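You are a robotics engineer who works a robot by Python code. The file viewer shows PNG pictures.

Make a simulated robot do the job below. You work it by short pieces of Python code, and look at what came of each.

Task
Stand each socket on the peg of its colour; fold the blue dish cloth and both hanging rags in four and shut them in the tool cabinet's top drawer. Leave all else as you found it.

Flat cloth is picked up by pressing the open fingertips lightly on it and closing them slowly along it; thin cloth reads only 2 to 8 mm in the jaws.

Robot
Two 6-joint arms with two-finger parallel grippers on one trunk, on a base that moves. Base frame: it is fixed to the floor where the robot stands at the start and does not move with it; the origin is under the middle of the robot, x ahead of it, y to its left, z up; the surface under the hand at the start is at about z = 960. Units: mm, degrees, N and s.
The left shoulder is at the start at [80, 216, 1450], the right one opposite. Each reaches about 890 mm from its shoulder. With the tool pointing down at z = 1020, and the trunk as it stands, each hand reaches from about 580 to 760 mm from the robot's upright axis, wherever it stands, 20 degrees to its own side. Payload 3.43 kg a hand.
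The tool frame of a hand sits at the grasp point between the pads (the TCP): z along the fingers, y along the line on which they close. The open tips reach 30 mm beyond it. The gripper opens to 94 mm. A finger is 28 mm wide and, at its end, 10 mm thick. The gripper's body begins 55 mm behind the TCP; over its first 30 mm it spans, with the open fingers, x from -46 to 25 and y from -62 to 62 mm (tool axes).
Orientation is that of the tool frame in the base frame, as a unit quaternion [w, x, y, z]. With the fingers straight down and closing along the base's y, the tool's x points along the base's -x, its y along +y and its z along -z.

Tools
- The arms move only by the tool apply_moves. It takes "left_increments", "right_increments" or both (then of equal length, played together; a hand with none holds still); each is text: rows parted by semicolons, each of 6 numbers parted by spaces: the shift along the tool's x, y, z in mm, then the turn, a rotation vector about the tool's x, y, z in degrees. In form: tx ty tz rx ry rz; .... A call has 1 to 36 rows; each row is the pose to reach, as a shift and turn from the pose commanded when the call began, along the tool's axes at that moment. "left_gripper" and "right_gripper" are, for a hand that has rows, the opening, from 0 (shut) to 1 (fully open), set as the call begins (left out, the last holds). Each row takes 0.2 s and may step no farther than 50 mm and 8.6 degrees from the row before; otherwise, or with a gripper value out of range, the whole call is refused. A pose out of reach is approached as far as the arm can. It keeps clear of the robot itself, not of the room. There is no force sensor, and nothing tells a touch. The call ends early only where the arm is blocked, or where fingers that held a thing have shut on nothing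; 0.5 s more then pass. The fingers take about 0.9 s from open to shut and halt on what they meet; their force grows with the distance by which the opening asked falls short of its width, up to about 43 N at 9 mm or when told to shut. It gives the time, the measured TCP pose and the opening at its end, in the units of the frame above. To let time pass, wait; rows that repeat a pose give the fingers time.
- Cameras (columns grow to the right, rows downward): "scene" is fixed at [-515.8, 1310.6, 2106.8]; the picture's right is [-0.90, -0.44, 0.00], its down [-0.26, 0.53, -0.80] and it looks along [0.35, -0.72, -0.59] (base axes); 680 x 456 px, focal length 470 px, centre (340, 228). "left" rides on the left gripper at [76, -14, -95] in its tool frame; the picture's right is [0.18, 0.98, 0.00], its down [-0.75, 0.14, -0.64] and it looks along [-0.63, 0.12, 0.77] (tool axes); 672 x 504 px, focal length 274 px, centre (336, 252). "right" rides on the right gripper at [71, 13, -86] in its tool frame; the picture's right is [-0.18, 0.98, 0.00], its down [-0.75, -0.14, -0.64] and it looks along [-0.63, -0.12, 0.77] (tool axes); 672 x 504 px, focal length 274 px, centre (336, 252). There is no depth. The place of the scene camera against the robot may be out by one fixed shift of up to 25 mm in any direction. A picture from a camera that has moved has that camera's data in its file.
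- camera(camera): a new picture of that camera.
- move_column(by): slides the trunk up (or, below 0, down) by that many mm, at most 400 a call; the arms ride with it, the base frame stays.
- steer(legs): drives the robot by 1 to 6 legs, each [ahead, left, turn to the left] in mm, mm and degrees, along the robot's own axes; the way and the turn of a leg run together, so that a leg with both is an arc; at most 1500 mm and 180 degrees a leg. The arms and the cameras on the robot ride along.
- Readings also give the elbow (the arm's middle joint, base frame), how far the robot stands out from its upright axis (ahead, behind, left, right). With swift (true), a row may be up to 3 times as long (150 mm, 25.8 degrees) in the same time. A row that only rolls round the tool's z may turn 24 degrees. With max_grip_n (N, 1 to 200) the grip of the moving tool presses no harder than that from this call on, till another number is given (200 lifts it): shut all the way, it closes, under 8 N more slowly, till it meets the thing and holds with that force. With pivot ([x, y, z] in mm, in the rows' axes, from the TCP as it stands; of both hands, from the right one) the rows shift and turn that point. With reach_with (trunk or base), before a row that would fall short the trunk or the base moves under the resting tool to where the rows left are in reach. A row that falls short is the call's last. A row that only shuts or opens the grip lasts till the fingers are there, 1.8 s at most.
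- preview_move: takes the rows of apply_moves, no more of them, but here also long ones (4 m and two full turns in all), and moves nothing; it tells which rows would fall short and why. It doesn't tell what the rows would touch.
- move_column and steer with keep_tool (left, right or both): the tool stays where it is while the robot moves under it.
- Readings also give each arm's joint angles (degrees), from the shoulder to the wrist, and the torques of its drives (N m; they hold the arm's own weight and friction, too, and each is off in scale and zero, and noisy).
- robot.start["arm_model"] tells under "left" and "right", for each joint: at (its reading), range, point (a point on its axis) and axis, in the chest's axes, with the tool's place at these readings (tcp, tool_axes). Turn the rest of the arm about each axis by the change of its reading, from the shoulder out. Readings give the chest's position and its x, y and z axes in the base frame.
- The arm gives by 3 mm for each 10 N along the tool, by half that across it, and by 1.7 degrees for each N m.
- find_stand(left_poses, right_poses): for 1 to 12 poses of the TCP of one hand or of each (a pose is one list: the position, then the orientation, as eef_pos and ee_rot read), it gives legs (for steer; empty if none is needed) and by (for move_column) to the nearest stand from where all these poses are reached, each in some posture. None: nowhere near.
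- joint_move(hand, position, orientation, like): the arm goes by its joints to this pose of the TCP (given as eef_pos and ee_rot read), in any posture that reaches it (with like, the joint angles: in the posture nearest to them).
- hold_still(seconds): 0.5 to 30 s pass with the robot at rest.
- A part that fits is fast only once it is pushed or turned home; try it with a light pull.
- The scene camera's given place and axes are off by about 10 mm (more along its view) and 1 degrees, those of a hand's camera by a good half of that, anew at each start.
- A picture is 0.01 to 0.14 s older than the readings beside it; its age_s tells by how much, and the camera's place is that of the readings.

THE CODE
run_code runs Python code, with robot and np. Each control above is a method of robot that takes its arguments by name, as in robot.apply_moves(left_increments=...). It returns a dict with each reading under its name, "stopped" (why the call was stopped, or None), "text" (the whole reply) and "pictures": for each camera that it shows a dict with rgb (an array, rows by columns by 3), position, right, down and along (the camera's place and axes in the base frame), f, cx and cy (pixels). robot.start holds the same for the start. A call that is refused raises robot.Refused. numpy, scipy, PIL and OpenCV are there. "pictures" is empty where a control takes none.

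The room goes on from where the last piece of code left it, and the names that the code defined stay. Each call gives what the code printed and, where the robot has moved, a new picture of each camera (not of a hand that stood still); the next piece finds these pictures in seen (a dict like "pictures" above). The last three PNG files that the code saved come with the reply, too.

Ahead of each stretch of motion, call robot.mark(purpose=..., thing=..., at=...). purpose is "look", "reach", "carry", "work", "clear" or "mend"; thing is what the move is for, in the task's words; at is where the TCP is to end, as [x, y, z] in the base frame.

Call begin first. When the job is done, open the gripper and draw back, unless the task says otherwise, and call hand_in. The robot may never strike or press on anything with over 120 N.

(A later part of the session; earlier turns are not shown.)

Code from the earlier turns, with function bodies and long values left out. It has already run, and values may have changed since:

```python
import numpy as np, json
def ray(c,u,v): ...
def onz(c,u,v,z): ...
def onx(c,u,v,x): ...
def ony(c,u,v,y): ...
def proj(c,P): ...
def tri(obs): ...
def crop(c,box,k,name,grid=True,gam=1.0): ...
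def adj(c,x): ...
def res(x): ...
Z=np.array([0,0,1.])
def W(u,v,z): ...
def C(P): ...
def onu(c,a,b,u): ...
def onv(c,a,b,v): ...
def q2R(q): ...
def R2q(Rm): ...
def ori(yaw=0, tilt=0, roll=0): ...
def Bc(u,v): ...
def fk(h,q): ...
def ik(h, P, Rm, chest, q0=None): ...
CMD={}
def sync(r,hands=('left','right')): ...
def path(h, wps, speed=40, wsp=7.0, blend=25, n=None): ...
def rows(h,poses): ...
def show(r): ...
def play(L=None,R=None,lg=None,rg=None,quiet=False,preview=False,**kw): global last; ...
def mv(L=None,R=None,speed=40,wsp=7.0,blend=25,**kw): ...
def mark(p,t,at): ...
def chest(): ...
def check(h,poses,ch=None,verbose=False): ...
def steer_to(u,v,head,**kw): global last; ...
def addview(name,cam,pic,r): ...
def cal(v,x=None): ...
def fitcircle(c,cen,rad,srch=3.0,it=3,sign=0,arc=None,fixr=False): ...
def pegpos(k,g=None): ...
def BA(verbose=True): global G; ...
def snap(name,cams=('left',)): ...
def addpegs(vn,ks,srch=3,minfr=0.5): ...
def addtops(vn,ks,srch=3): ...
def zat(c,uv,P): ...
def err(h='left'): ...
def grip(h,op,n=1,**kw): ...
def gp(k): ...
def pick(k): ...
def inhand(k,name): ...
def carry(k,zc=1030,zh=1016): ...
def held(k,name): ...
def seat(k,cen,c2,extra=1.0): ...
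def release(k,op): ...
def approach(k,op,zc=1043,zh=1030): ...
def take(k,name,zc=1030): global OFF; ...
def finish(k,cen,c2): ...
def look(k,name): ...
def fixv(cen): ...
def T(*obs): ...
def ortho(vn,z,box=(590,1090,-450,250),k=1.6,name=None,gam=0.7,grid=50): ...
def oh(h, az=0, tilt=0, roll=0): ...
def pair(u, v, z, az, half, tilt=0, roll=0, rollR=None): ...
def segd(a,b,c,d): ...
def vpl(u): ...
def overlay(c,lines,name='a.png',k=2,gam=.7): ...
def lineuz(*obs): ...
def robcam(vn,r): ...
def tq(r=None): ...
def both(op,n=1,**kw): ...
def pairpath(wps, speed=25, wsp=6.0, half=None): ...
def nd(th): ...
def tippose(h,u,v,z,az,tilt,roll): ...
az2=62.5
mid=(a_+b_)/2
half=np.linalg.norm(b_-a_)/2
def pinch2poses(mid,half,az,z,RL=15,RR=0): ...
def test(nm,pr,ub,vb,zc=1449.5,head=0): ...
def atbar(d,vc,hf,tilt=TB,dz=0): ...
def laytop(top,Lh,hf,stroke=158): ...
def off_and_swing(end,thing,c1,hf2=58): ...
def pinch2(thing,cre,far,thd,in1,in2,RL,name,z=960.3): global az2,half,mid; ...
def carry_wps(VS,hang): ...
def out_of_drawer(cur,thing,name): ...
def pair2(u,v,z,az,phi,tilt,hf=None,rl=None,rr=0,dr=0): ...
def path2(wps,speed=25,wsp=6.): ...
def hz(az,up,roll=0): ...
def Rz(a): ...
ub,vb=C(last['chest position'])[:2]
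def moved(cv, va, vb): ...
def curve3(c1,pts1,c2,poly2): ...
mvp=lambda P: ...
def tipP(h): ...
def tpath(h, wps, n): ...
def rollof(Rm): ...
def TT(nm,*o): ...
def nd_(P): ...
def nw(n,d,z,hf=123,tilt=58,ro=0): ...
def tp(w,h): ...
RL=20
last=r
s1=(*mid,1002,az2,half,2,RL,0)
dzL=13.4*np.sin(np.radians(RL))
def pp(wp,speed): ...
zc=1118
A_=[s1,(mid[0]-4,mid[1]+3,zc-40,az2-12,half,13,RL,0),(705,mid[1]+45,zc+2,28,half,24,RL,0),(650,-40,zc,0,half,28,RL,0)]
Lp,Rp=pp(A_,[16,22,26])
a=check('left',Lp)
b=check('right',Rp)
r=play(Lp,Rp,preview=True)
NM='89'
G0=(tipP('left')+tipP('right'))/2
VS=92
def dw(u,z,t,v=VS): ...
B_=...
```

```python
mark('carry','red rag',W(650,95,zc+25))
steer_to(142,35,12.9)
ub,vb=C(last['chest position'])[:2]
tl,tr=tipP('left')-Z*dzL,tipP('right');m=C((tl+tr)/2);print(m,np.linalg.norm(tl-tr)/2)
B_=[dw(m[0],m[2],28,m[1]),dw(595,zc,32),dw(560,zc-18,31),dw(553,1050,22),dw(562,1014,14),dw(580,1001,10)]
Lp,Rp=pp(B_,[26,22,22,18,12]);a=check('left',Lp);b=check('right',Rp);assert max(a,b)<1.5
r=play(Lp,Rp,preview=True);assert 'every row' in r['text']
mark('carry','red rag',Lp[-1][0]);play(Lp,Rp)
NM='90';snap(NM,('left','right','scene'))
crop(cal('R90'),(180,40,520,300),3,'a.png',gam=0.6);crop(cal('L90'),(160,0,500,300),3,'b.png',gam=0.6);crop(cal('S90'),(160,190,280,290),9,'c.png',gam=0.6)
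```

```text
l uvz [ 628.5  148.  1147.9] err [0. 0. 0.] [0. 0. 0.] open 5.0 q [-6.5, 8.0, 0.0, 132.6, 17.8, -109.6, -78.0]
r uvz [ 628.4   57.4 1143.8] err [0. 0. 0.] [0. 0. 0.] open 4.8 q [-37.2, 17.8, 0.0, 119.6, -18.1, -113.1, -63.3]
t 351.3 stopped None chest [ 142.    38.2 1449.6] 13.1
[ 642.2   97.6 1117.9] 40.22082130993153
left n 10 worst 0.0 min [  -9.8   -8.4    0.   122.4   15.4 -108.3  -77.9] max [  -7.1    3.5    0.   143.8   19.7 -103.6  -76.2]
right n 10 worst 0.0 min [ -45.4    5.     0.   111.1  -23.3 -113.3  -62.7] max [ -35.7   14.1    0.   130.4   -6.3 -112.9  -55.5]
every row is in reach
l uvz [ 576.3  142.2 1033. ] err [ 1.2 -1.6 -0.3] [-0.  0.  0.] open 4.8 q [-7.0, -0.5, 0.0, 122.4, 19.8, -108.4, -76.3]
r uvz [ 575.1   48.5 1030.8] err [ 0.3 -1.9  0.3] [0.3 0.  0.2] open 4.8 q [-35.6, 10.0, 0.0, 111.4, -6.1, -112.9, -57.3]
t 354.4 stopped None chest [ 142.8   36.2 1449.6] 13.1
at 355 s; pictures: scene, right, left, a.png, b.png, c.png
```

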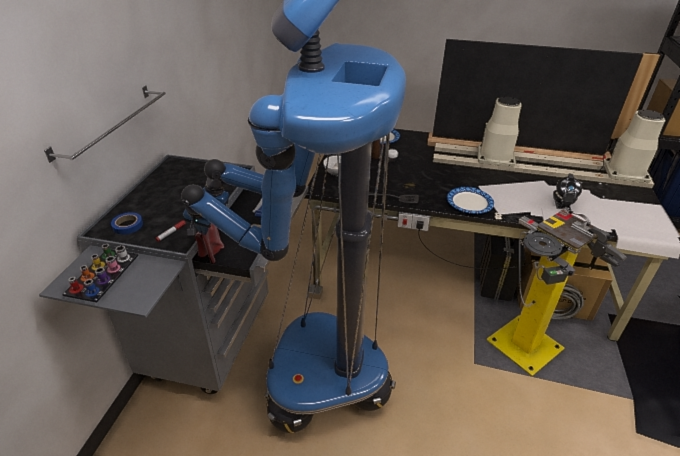

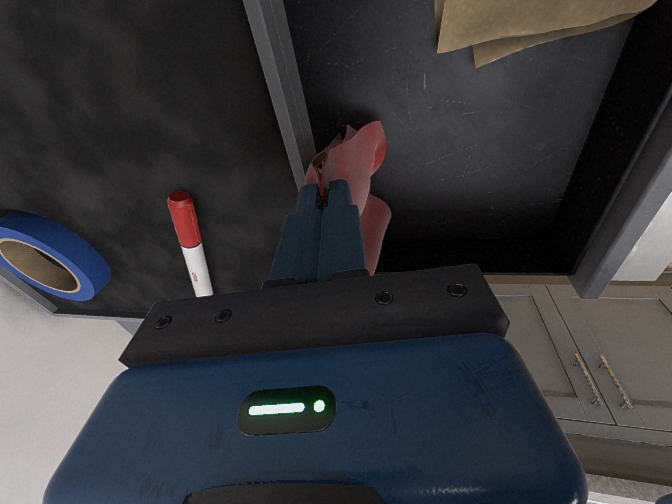

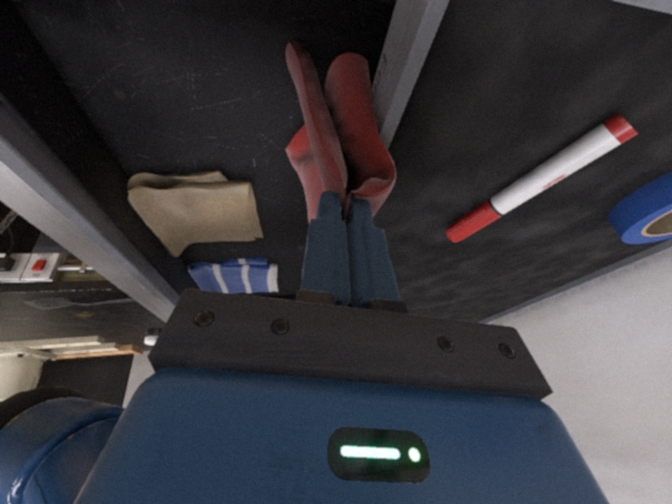

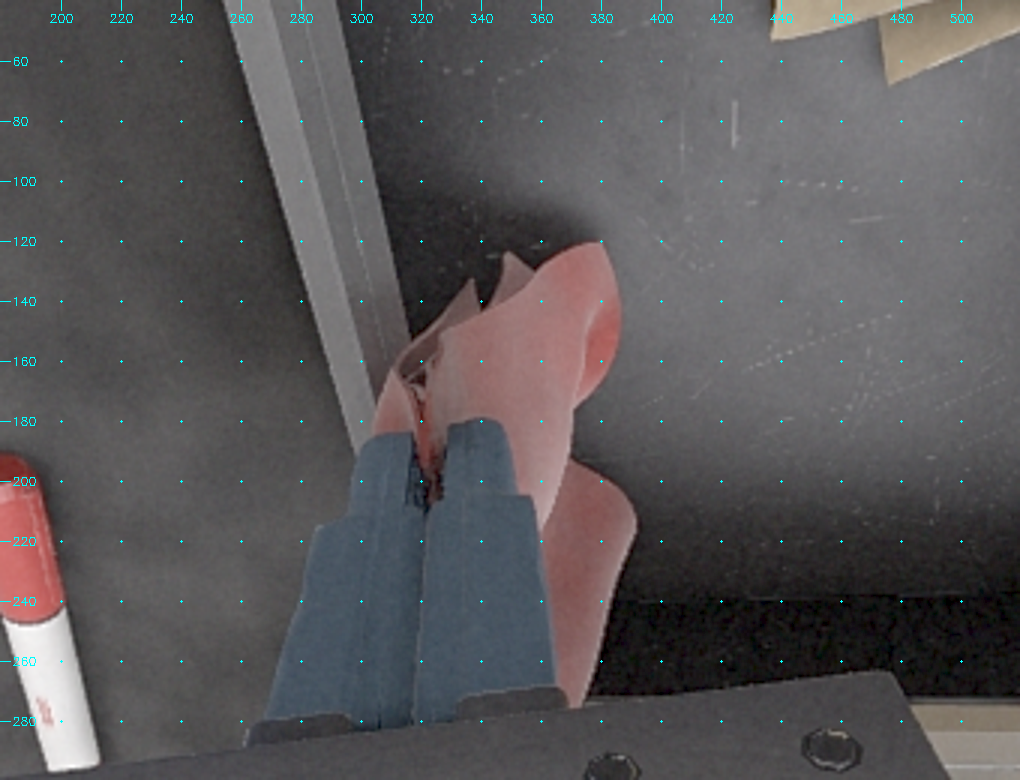

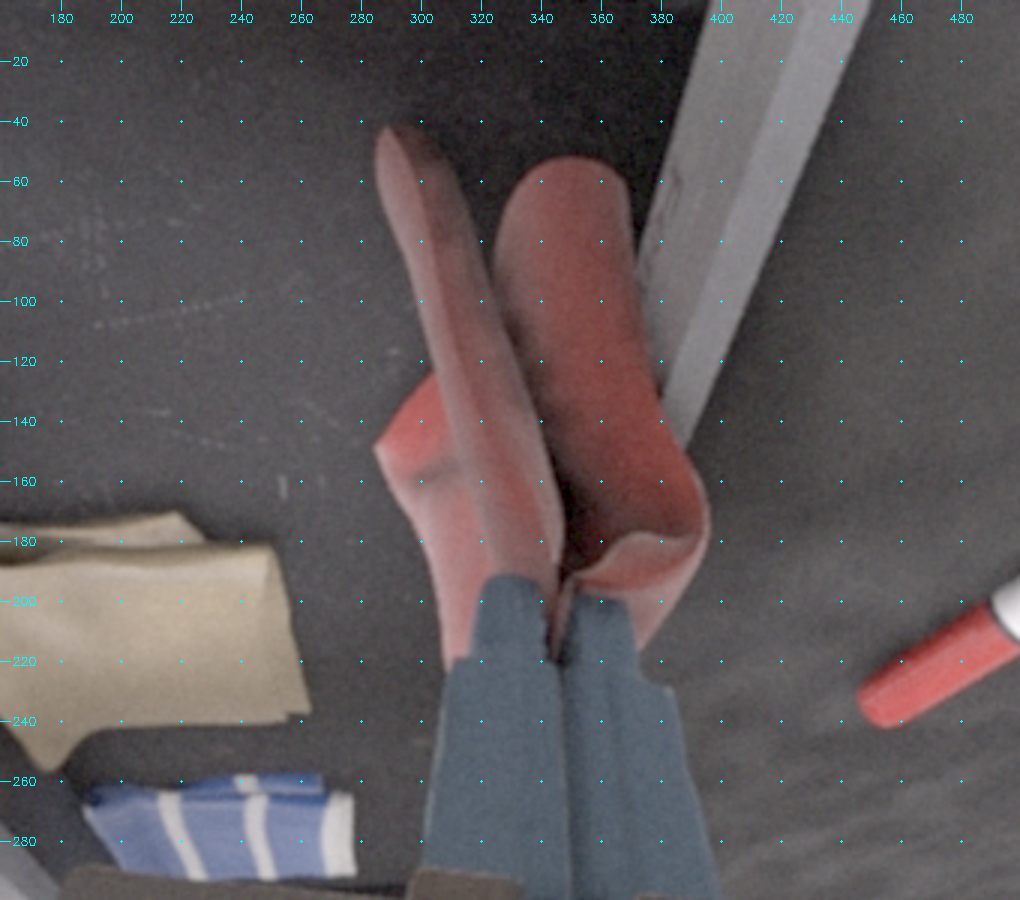

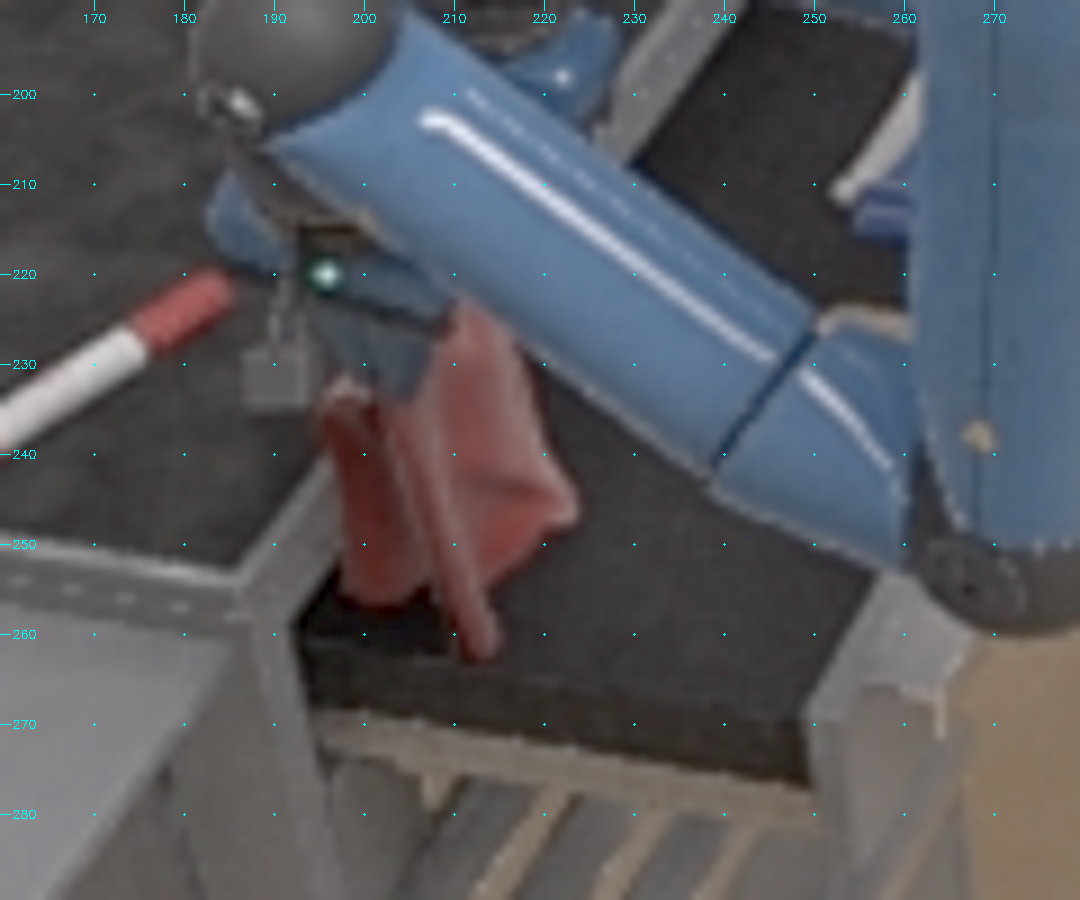

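```python
G0=(tipP('left')+tipP('right'))/2;print(C(G0))
TT('nearR',('R90',379,120),('L90',284,149))
TT('nearR',('R90',379,120),('S90',223.5,247.5))
TT('nearL',('L90',289,42),('S90',213,263))
TT('farL',('L90',362,55),('S90',197.5,256))
TT('mid',('R90',370,188),('L90',306,123))
```

```text
[ 580.    92.  1003.3]
nearR [557.4  46.4 855.2] [ 4.6 -0.4  4.1  0.6] dist 157 {'L': [288.0, 150.0], 'R': [384.0, 120.0], 'S': [224.0, 249.0]}
nearR [560.3  44.7 859.4] [ 1.  -0.6 -0.3 -0. ] dist 153 {'L': [291.0, 154.0], 'R': [380.0, 119.0], 'S': [223.0, 247.0]}
nearL [554.6 152.8 867.8] [-0.8  0.9 -0.2  0.1] dist 151 {'L': [288.0, 43.0], 'R': [391.0, 220.0], 'S': [213.0, 263.0]}
farL [599.4 172.8 912.5] [ 2.7 -1.6  0.5 -0.1] dist 123 {'L': [365.0, 53.0], 'R': [350.0, 259.0], 'S': [198.0, 256.0]}
mid [571.5 101.  884.3] [ 1.  -0.1  1.1  0.2] dist 120 {'L': [307.0, 123.0], 'R': [371.0, 188.0], 'S': [214.0, 251.0]}
at 355 s; pictures: none, as the robot has not moved
```

```python
B2=[B_[-1],dw(574,987,10),dw(545,981,10),dw(510,973,10),dw(478,956,9),dw(450,929,7),dw(430,896,5),dw(419,871,3)]
Lp,Rp=pp(B2,[10,14,16,18,18,18,12]);a=check('left',Lp);b=check('right',Rp);assert max(a,b)<1.5
r=play(Lp,Rp,preview=True);assert 'every row' in r['text']
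mark('carry','red rag',Lp[-1][0]);play(Lp,Rp)
NM='91';snap(NM,('left','right','scene'))
bx2=(360,620,-20,220)
ortho('L91',857,box=bx2,k=3,name='a.png',grid=20);ortho('R91',857,box=bx2,k=3,name='b.png',grid=20);crop(cal('S91'),(170,210,280,300),10,'c.png',gam=0.6)
```

```text
left n 15 worst 0.0 min [ -11.6  -26.8    0.   121.    18.4 -107.   -78.7] max [ -6.9  -2.    0.  130.7  19.6 -87.3 -76.9]
right n 15 worst 0.0 min [ -51.3   -9.7    0.   109.8   -7.2 -111.7  -56.4] max [-36.4   9.1   0.  118.6  -2.4 -98.2 -39.1]
every row is in reach
l uvz [417.6 141.9 903.1] err [ 0.1 -1.8 -0.6] [ 0.1 -0.1 -0.1] open 4.8 q [-12.2, -26.6, 0.0, 120.9, 18.8, -87.0, -78.2]
r uvz [416.8  49.2 901.2] err [-0.6 -1.3  0.2] [-0.1 -0.2  0.3] open 5.0 q [-51.2, -9.9, 0.0, 110.1, -2.5, -98.2, -39.5]
t 358.6 stopped None chest [ 141.7   36.3 1449.6] 13.1
at 359 s; pictures: scene, right, left, a.png, b.png, c.png
```

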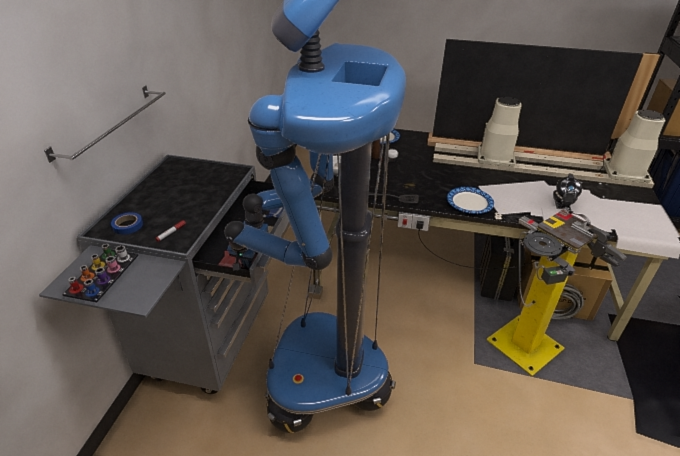

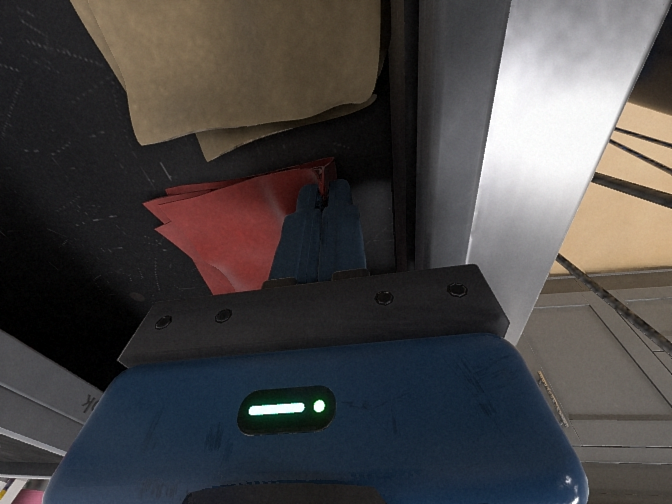

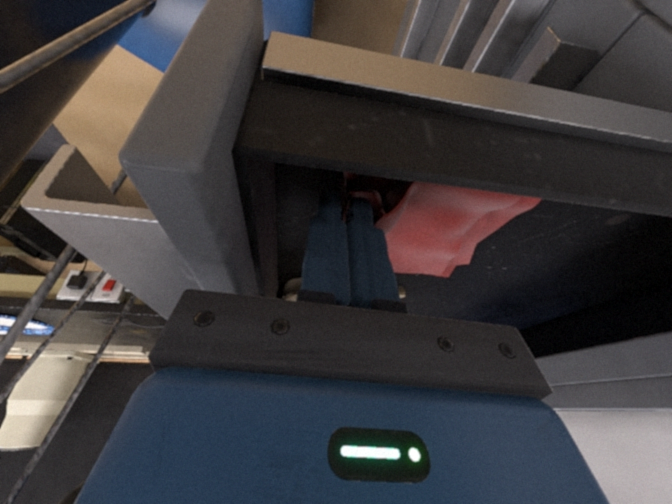

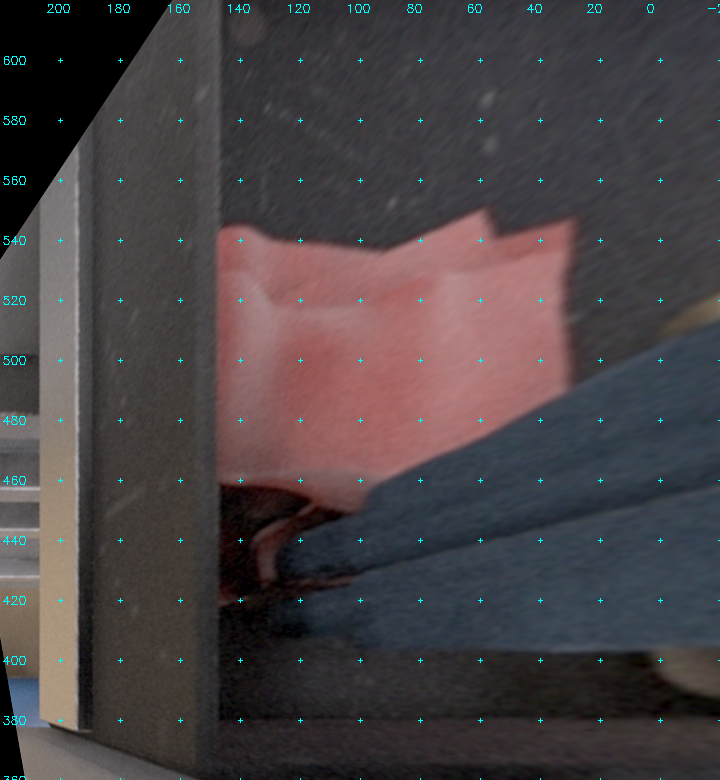

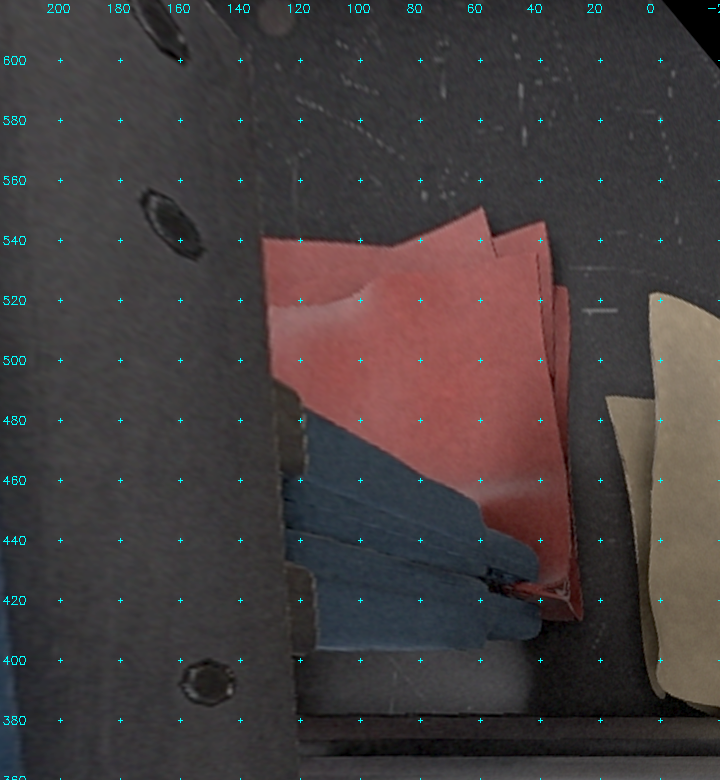

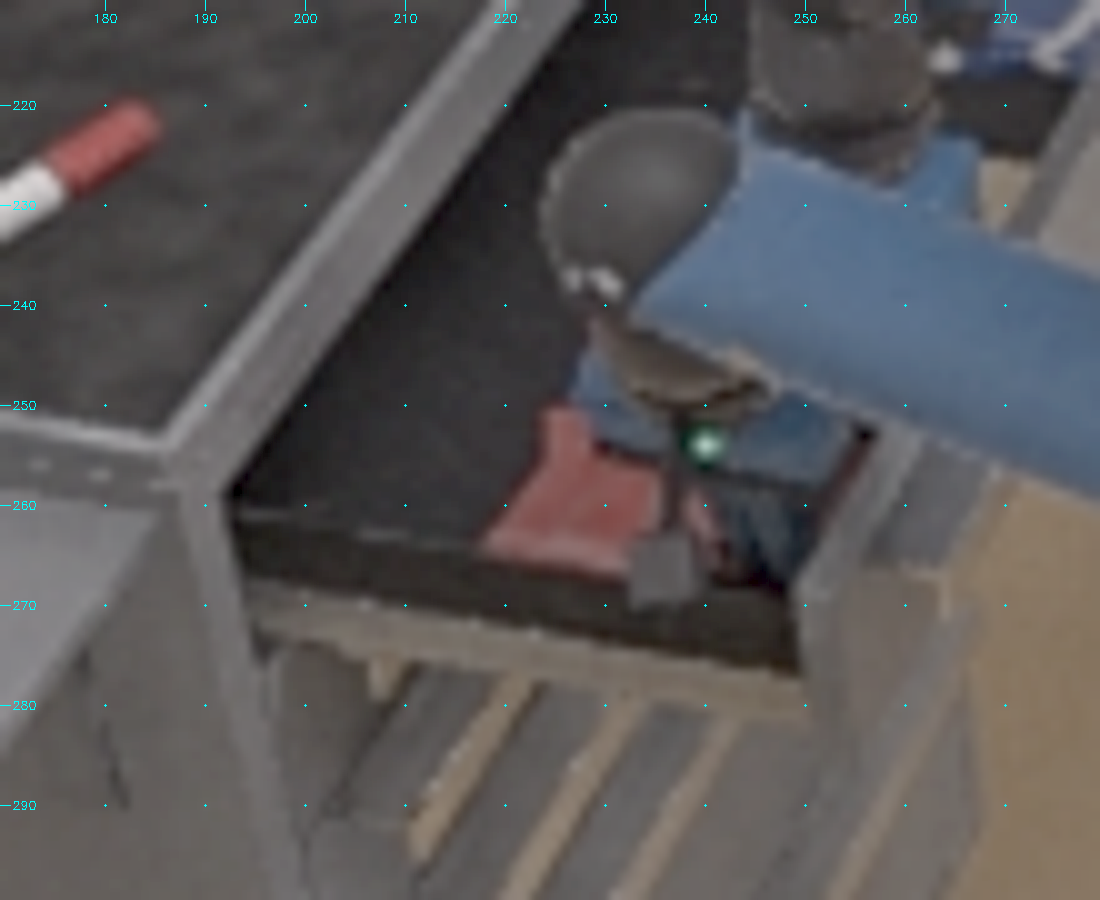

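```python
cur=out_of_drawer(B2[-1],'red rag','92')
crop(cal('S92'),(170,190,290,300),9,'c.png',gam=0.6)
```

```text
left n 6 worst 0.0 min [-17.2 -26.7   0.  122.9   6.3 -95.  -78.1] max [-11.5 -21.9   0.  137.5  19.  -89.2 -73. ]
right n 6 worst 0.0 min [ -51.1   -9.4    0.   112.3  -14.1 -107.9  -46.5] max [ -49.    -6.4    0.   125.7   -2.4 -101.   -39.3]
l uvz [ 476.1  148.2 1013.6] err [ 0.2 -1.5  0.7] [ 0.2 -0.1 -0.1] open 15.8 q [-17.8, -21.9, 0.0, 137.7, 5.9, -95.0, -72.7]
r uvz [ 476.3   38.2 1013.5] err [ 0.5 -2.2 -0. ] [0.3 0.1 0.1] open 16.1 q [-48.6, -6.8, 0.0, 126.1, -13.8, -106.6, -46.9]
t 361.1 stopped None chest [ 142.    36.2 1449.6] 13.1
at 361 s; pictures: scene, right, left, a.png, b.png, c.png
```

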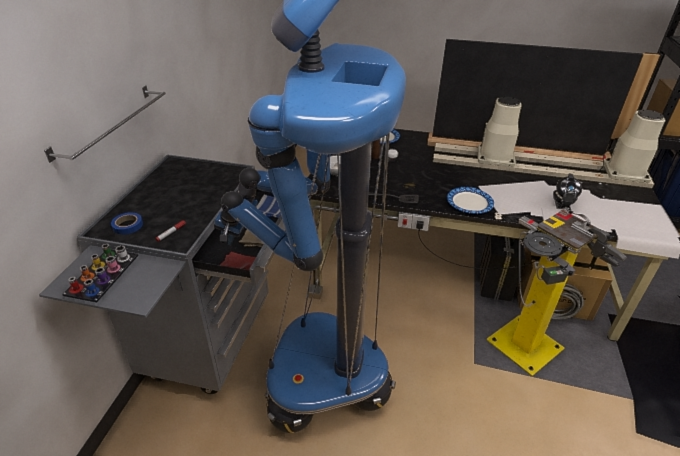

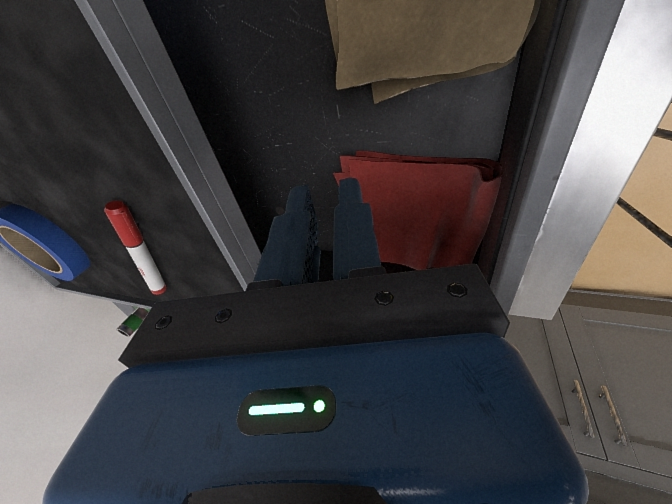

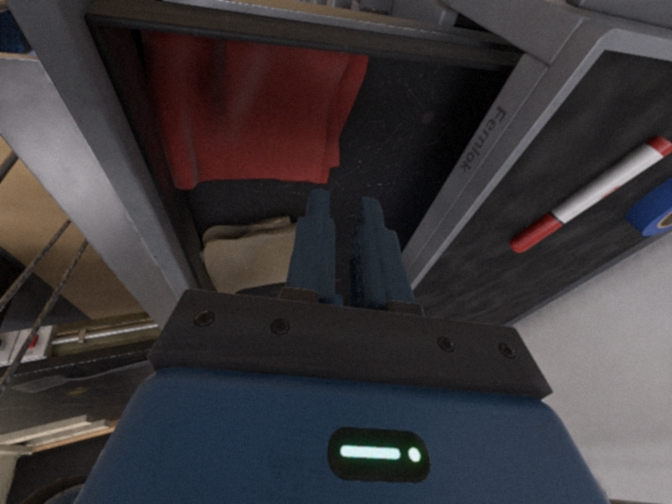

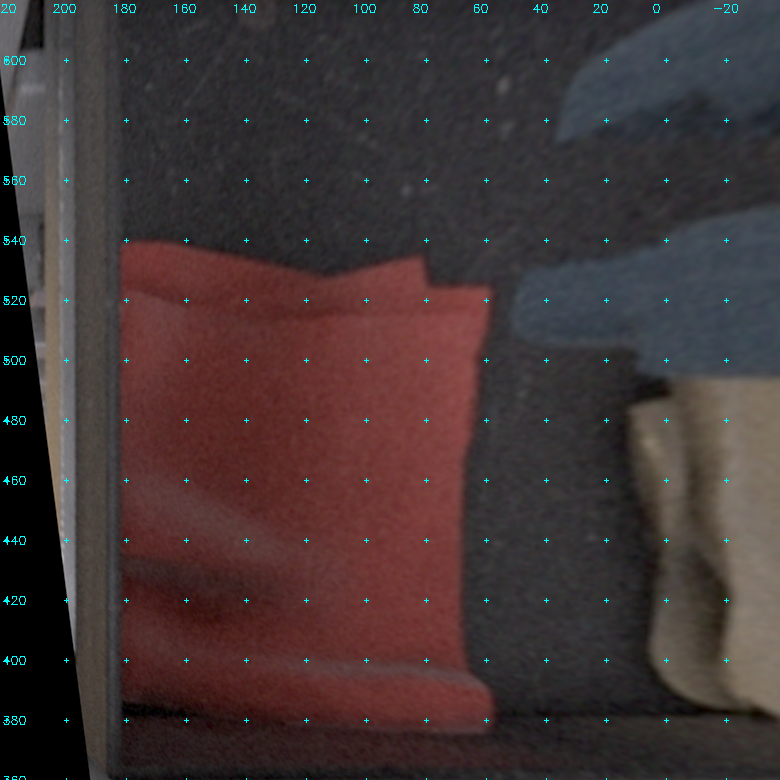

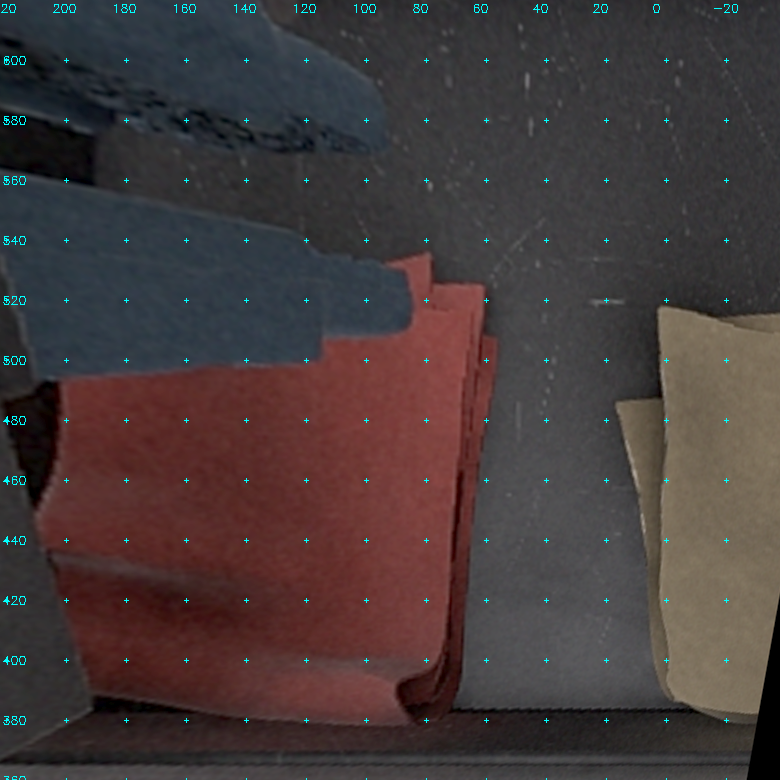

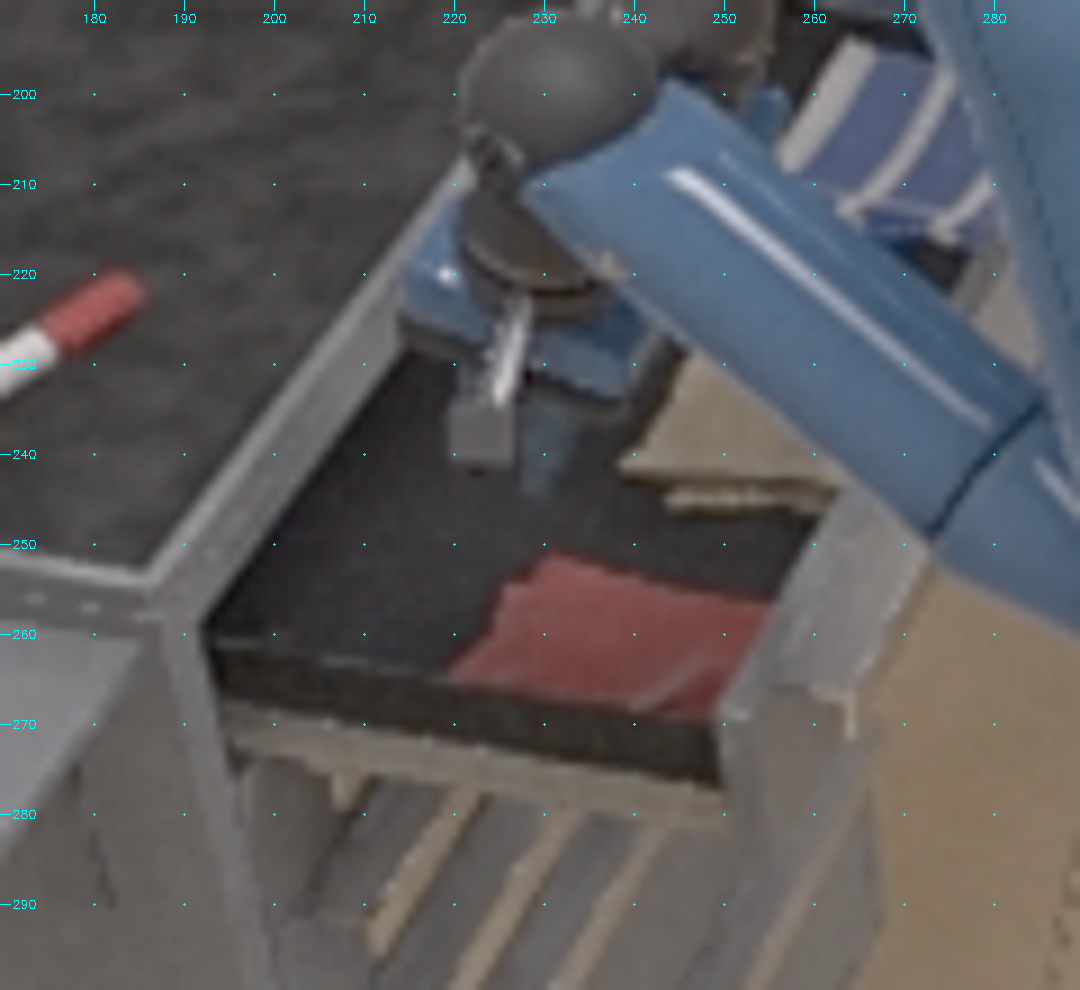

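```python
crop(cal('R92'),(320,130,530,290),5,'a.png',gam=0.5);crop(cal('L92'),(120,10,390,210),4,'b.png',gam=0.5)
ortho('S92',860,box=(330,640,-430,230),k=2,name='c.png',grid=50)
print(T(('R92',489,181),('L92',190,187)))
print(T(('R92',437,243),('L92',222,70)))
```

```text
(array([391.5,  78.4, 879.1]), array([-1.3, -0.1, -1.2,  0.2]))
(array([428.6, 163.9, 858.9]), array([-1.8, -0.1, -2.9, -0.2]))
at 361 s; pictures: a.png, b.png, c.png
```

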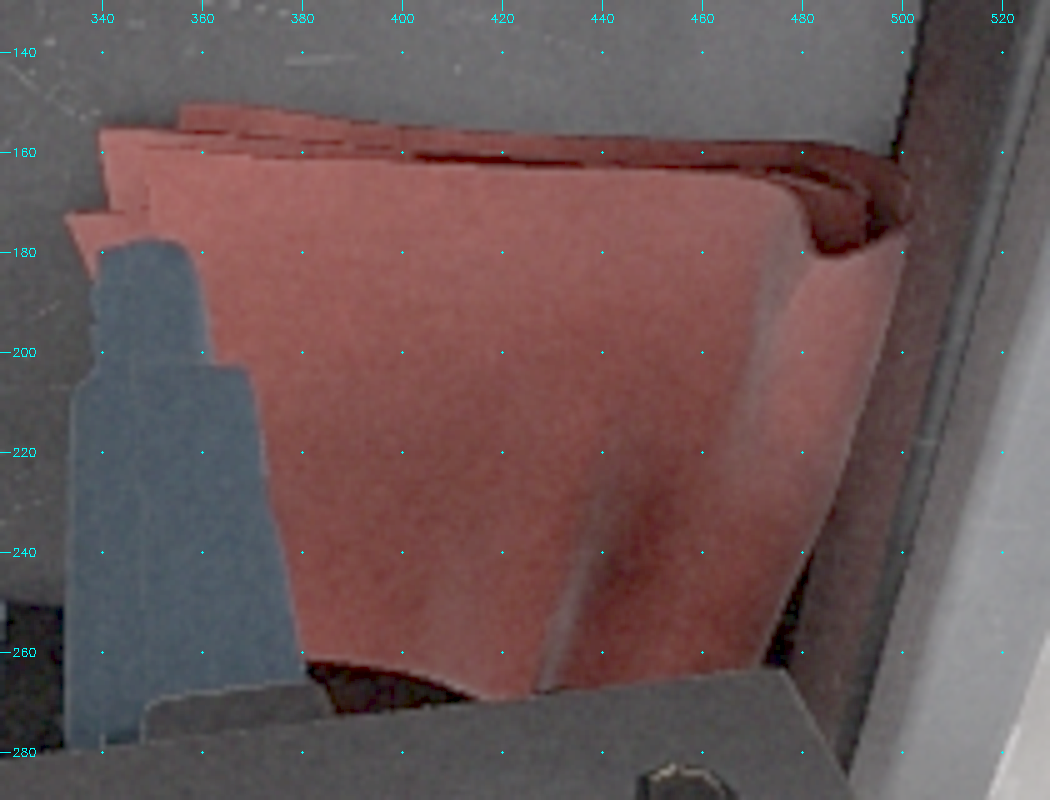

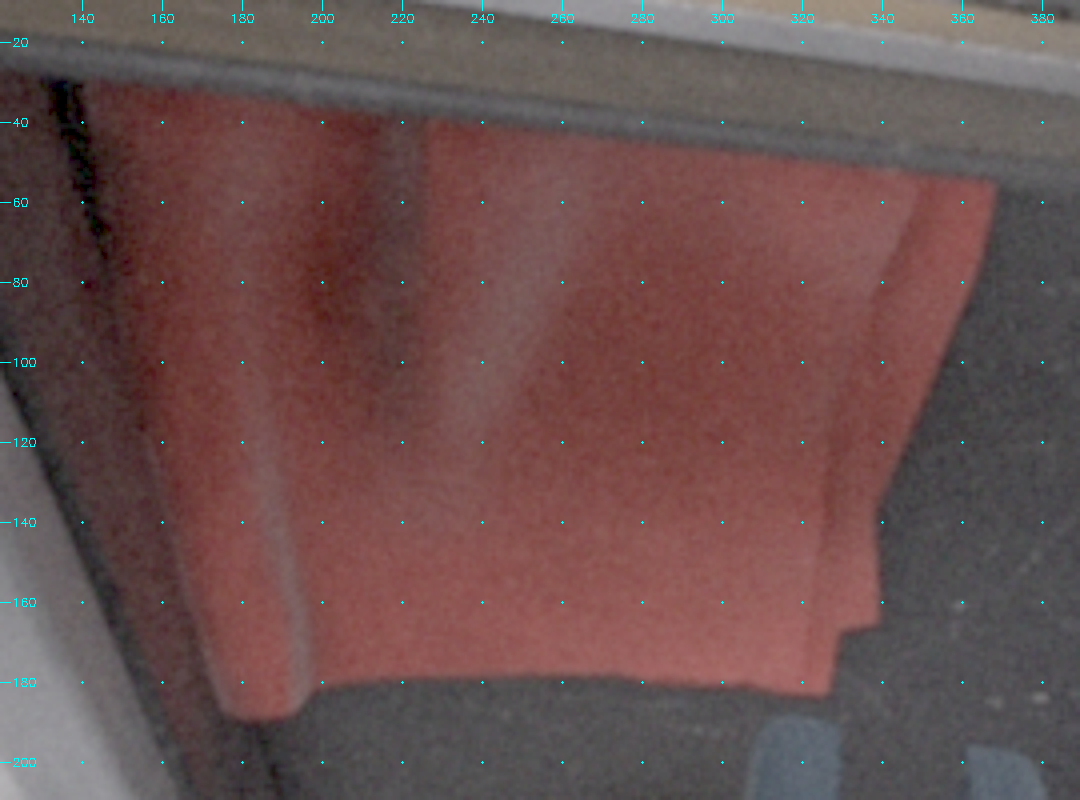

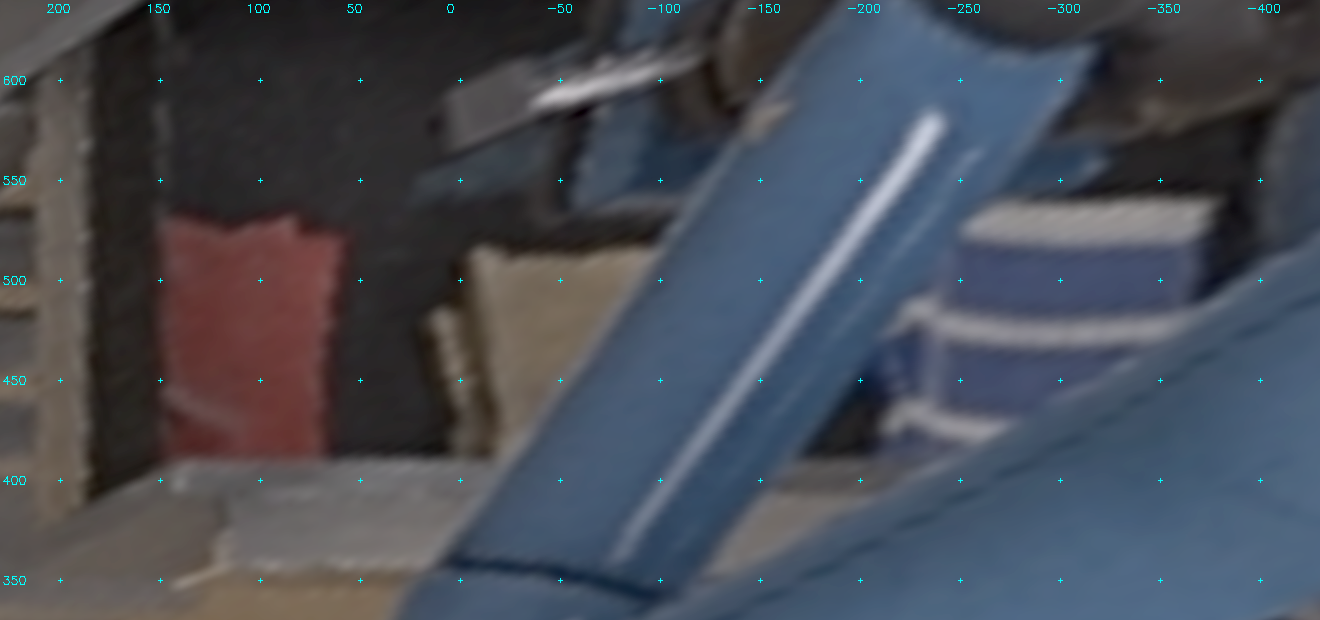

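```python
ub,vb=C(last['chest position'])[:2]
for v in (-150,-190):
  for u,z,t in ((400,975,10),(296,965,0),(296,915,0),(296,915,10),(430,915,15),(565,915,20)):
    test(str((v,u,z,t)),{'right':tippose('right',u,v,z,0,t,0)},ub,vb)
print({k:[j['range'] for j in v['joints']] if isinstance(v,dict) and 'joints' in v else None for k,v in robot.start['arm_model'].items()})
cR=cal('R92')
print([C(onz(cR,*p,930)).tolist() for p in ((553,318),(610,165),(668,10),(512,316),(570,160))])
```

```text
(-150, 400, 975, 10) | r e0 q[-12, -33, 145, -2, -101, -78] rods 129 wrists [[359, -150, 1206]]
(-150, 296, 965, 0) | r e5 q[-22, -46, 147, 0, -101, -68] rods 133 wrists [[299, -149, 1195]]
(-150, 296, 915, 0) | r e0 q[-22, -47, 139, 0, -92, -68] rods 125 wrists [[296, -150, 1150]]
(-150, 296, 915, 10) | r e0 q[-41, -54, 140, -7, -79, -48] rods 111 wrists [[255, -150, 1146]]
(-150, 430, 915, 15) | r e0 q[-11, -33, 133, -3, -85, -79] rods 129 wrists [[369, -150, 1142]]
(-150, 565, 915, 20) | r e0 q[-6, -14, 119, -2, -85, -84] rods 121 wrists [[485, -150, 1136]]
(-190, 400, 975, 10) | r e0 q[4, -34, 145, 1, -101, -94] rods 121 wrists [[359, -190, 1206]]
(-190, 296, 965, 0) | r e7 q[8, -47, 147, 0, -100, -98] rods 120 wrists [[300, -190, 1194]]
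(-190, 296, 915, 0) | r e0 q[8, -48, 139, 0, -92, -98] rods 117 wrists [[296, -190, 1150]]
(-190, 296, 915, 10) | r e0 q[17, -55, 140, 3, -75, -108] rods 107 wrists [[255, -190, 1146]]
(-190, 430, 915, 15) | r e0 q[4, -34, 133, 1, -84, -94] rods 123 wrists [[369, -190, 1142]]
(-190, 565, 915, 20) | r e0 q[2, -14, 119, 1, -85, -92] rods 116 wrists [[485, -190, 1136]]
{'left': None, 'right': None}
[[329.4288697518068, 179.24696458995152, 930.0], [341.0502069435316, 43.09296840571585, 930.0], [346.54260279587953, -22.19724328962192, 930.0], [358.4097530668983, 184.18707991536397, 930.0], [359.83563829087655, 39.560339274294776, 930.0]]
at 361 s; pictures: none, as the robot has not moved
```

```python
vp=-135
def tpr(u,z,t,v=vp): return (W(u,v,z),oh('right',0,t,0))
Rp=tpath('right',[tpr(440,975,11,-70),tpr(360,958,3,-130),tpr(303,952,0),tpr(300,914,3)],14)
print([C(p+30*r_[:,2]).tolist() for p,r_ in Rp])
check('right',Rp)
for k in (3,6,9,13): test(str(k),{'right':Rp[k]},ub,vb)
r=play(R=Rp,preview=True)
```

```text
[[476.4936228124733, 19.590141304881442, 983.1096939583274], [467.9872456249465, -1.2926178045448637, 981.2193879166548], [459.48086843741976, -22.175376913971167, 979.3290818749822], [450.5601203409818, -42.72547939893205, 977.3543910986621], [439.8125162834278, -61.8089834226101, 975.0076694866761], [425.90119747052, -78.3526598458107, 972.0166718785008], [409.3161610691371, -92.74987799062212, 968.4811839492781], [391.5743623935958, -106.10846952299151, 964.7436781660582], [373.1827261239041, -118.13120680517406, 961.1222150848819], [353.51824941309945, -126.97523628320968, 957.8995457106332], [333.1520111125676, -131.7774757516045, 954.3092175812355], [315.77625539881956, -133.83609319011407, 947.1611132093872], [305.1050059628021, -134.68324703902178, 933.3043848500791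], [300.0, -135.0, 914.0]]
right n 14 worst 0.0 min [ -46.7  -46.8    0.   128.4  -12.6 -107.3  -66.8] max [-23.6  -9.3   0.  143.8  -0.2 -89.5 -48.3]
3 | r e0 q[-38, -18, 135, -8, -107, -55] rods 121 wrists [[399, -43, 1207]]
6 | r e0 q[-29, -26, 140, -4, -107, -62] rods 127 wrists [[377, -93, 1201]]
9 | r e0 q[-24, -36, 143, -1, -105, -67] rods 130 wrists [[342, -127, 1193]]
13 | r e0 q[-34, -47, 139, -2, -90, -56] rods 114 wrists [[288, -135, 1149]]
every row is in reach
at 361 s; pictures: scene
```

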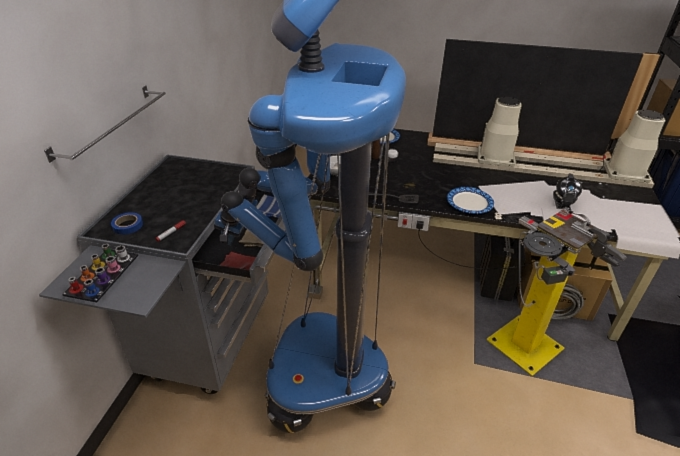

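```python
Rp=tpath('right',[tpr(440,977,11,-70),tpr(360,963,3,-128),tpr(296,958,0),tpr(296,914,4)],13)
print([np.round(C(p+30*r_[:,2])).tolist() for p,r_ in Rp[-5:]])
check('right',Rp);r=play(R=Rp,preview=True);assert 'every row' in r['text']
mark('reach','top drawer',Rp[-1][0]);play(R=Rp,rg=0,max_grip_n=200)
NM='93';snap(NM,('right','scene'))
ortho('R93',930,box=(260,460,-260,-20),k=4,name='a.png',grid=20)
```

```text
[[351.0, -125.0, 963.0], [328.0, -131.0, 959.0], [310.0, -133.0, 952.0], [300.0, -135.0, 936.0], [296.0, -135.0, 914.0]]
right n 13 worst 0.0 min [ -46.5  -48.1    0.   128.7  -12.5 -107.5  -65.8] max [-24.5  -9.6   0.  144.9  -0.1 -87.8 -48.5]
every row is in reach
l uvz [ 476.1  147.7 1013.6] err [ 0.2 -2.   0.7] [-0.  -0.  -0.2] open 15.8 q [-17.6, -21.8, 0.0, 137.6, 6.2, -95.0, -72.8]
r uvz [ 293.4 -137.6  943.3] err [-0.5 -2.6 -0.6] [ 0.2  0.1 -0.1] open 0.0 q [-36.0, -48.5, 0.0, 139.1, -2.2, -87.2, -53.9]
t 364.2 stopped None chest [ 141.8   35.3 1449.6] 13.1
at 364 s; pictures: scene, right, a.png
```

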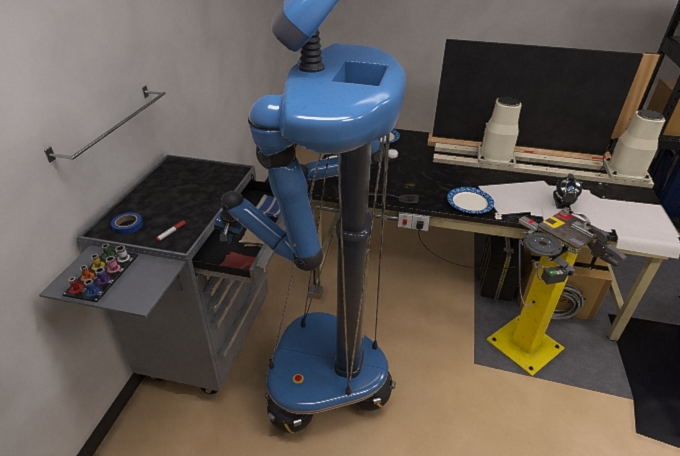

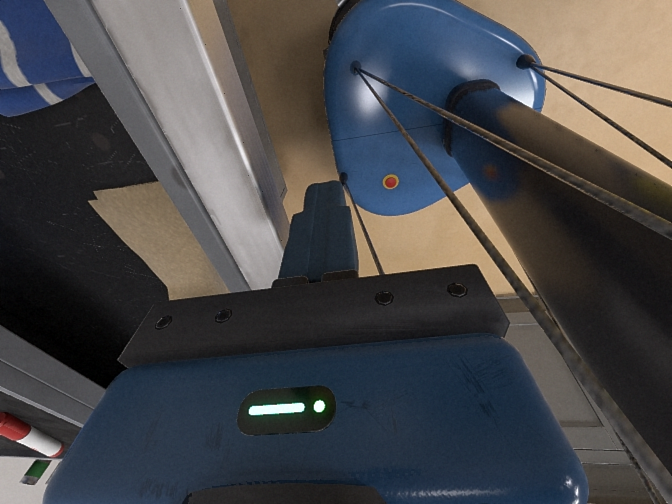

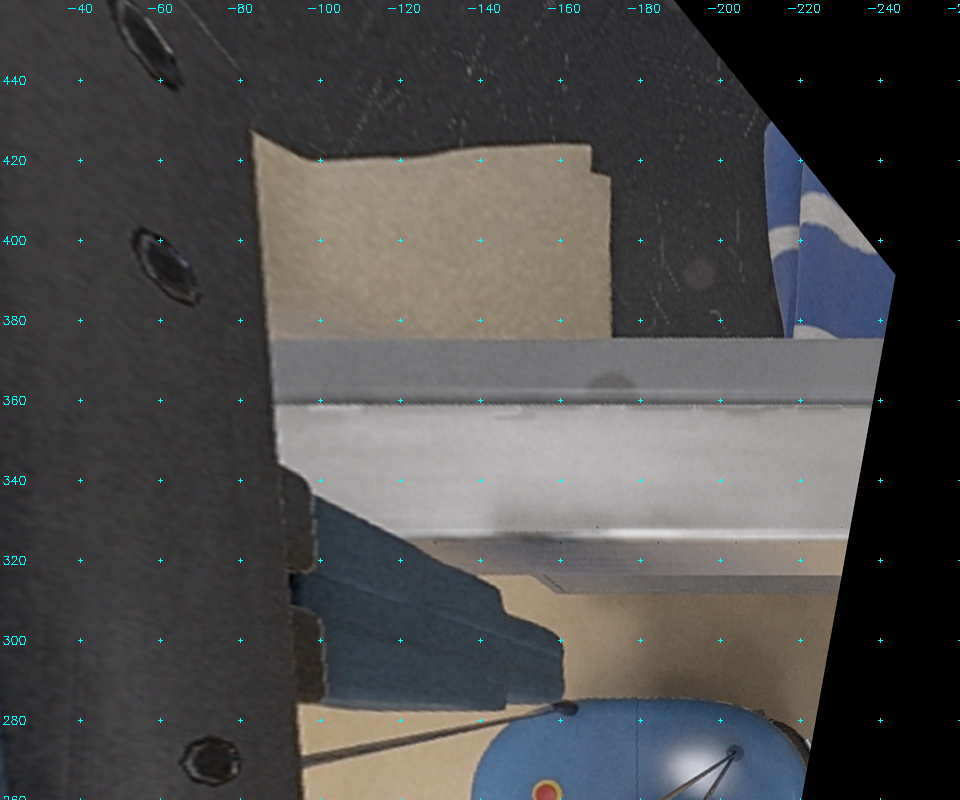

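```python
us=[308,318,332,352,378,406,434,462,488,510,527,540,548,553]
Rp=[tippose('right',u,vp,914,0,4+14*(u-296)/260,0) for u in us]
check('right',Rp);r=play(R=Rp,preview=True);assert 'every row' in r['text']
mark('work','top drawer',tippose('right',560,vp,914,0,18,0)[0]);r=play(R=Rp)
print(C(np.array(r['right_eef_pos']))-C(CMD['right'][0]),r['right_joint torques'] if 'right_joint torques' in r else [k for k in r])
NM='94';snap(NM,('left','right','scene'))
ortho('R94',930,box=(500,660,-300,-100),k=5,name='a.png',grid=20);ortho('L94',930,box=(500,660,60,260),k=5,name='b.png',grid=20)
```

```text
right n 14 worst 0.0 min [-34.  -46.5   0.  119.5  -3.  -90.7 -80.4] max [ -9.9 -14.1   0.  138.6  -2.6 -87.8 -56.1]
every row is in reach
l uvz [ 475.8  148.2 1013.4] err [-0.1 -1.5  0.5] [-0.  -0.  -0.2] open 15.8 q [-17.6, -21.9, 0.0, 137.6, 6.2, -95.0, -72.7]
r uvz [ 544.  -136.7  942.7] err [ 0.2 -1.7  0.1] [ 0.2  0.1 -0.1] open 0.0 q [-9.2, -14.1, 0.0, 119.6, -2.7, -87.9, -81.0]
t 367.5 stopped None chest [ 141.8   36.1 1449.6] 13.1
[ 0.2 -1.7  0.1] [-2.21, 1.48, -0.11, 7.79, -0.04, 0.64, -0.06]
at 367 s; pictures: scene, right, a.png, b.png
```

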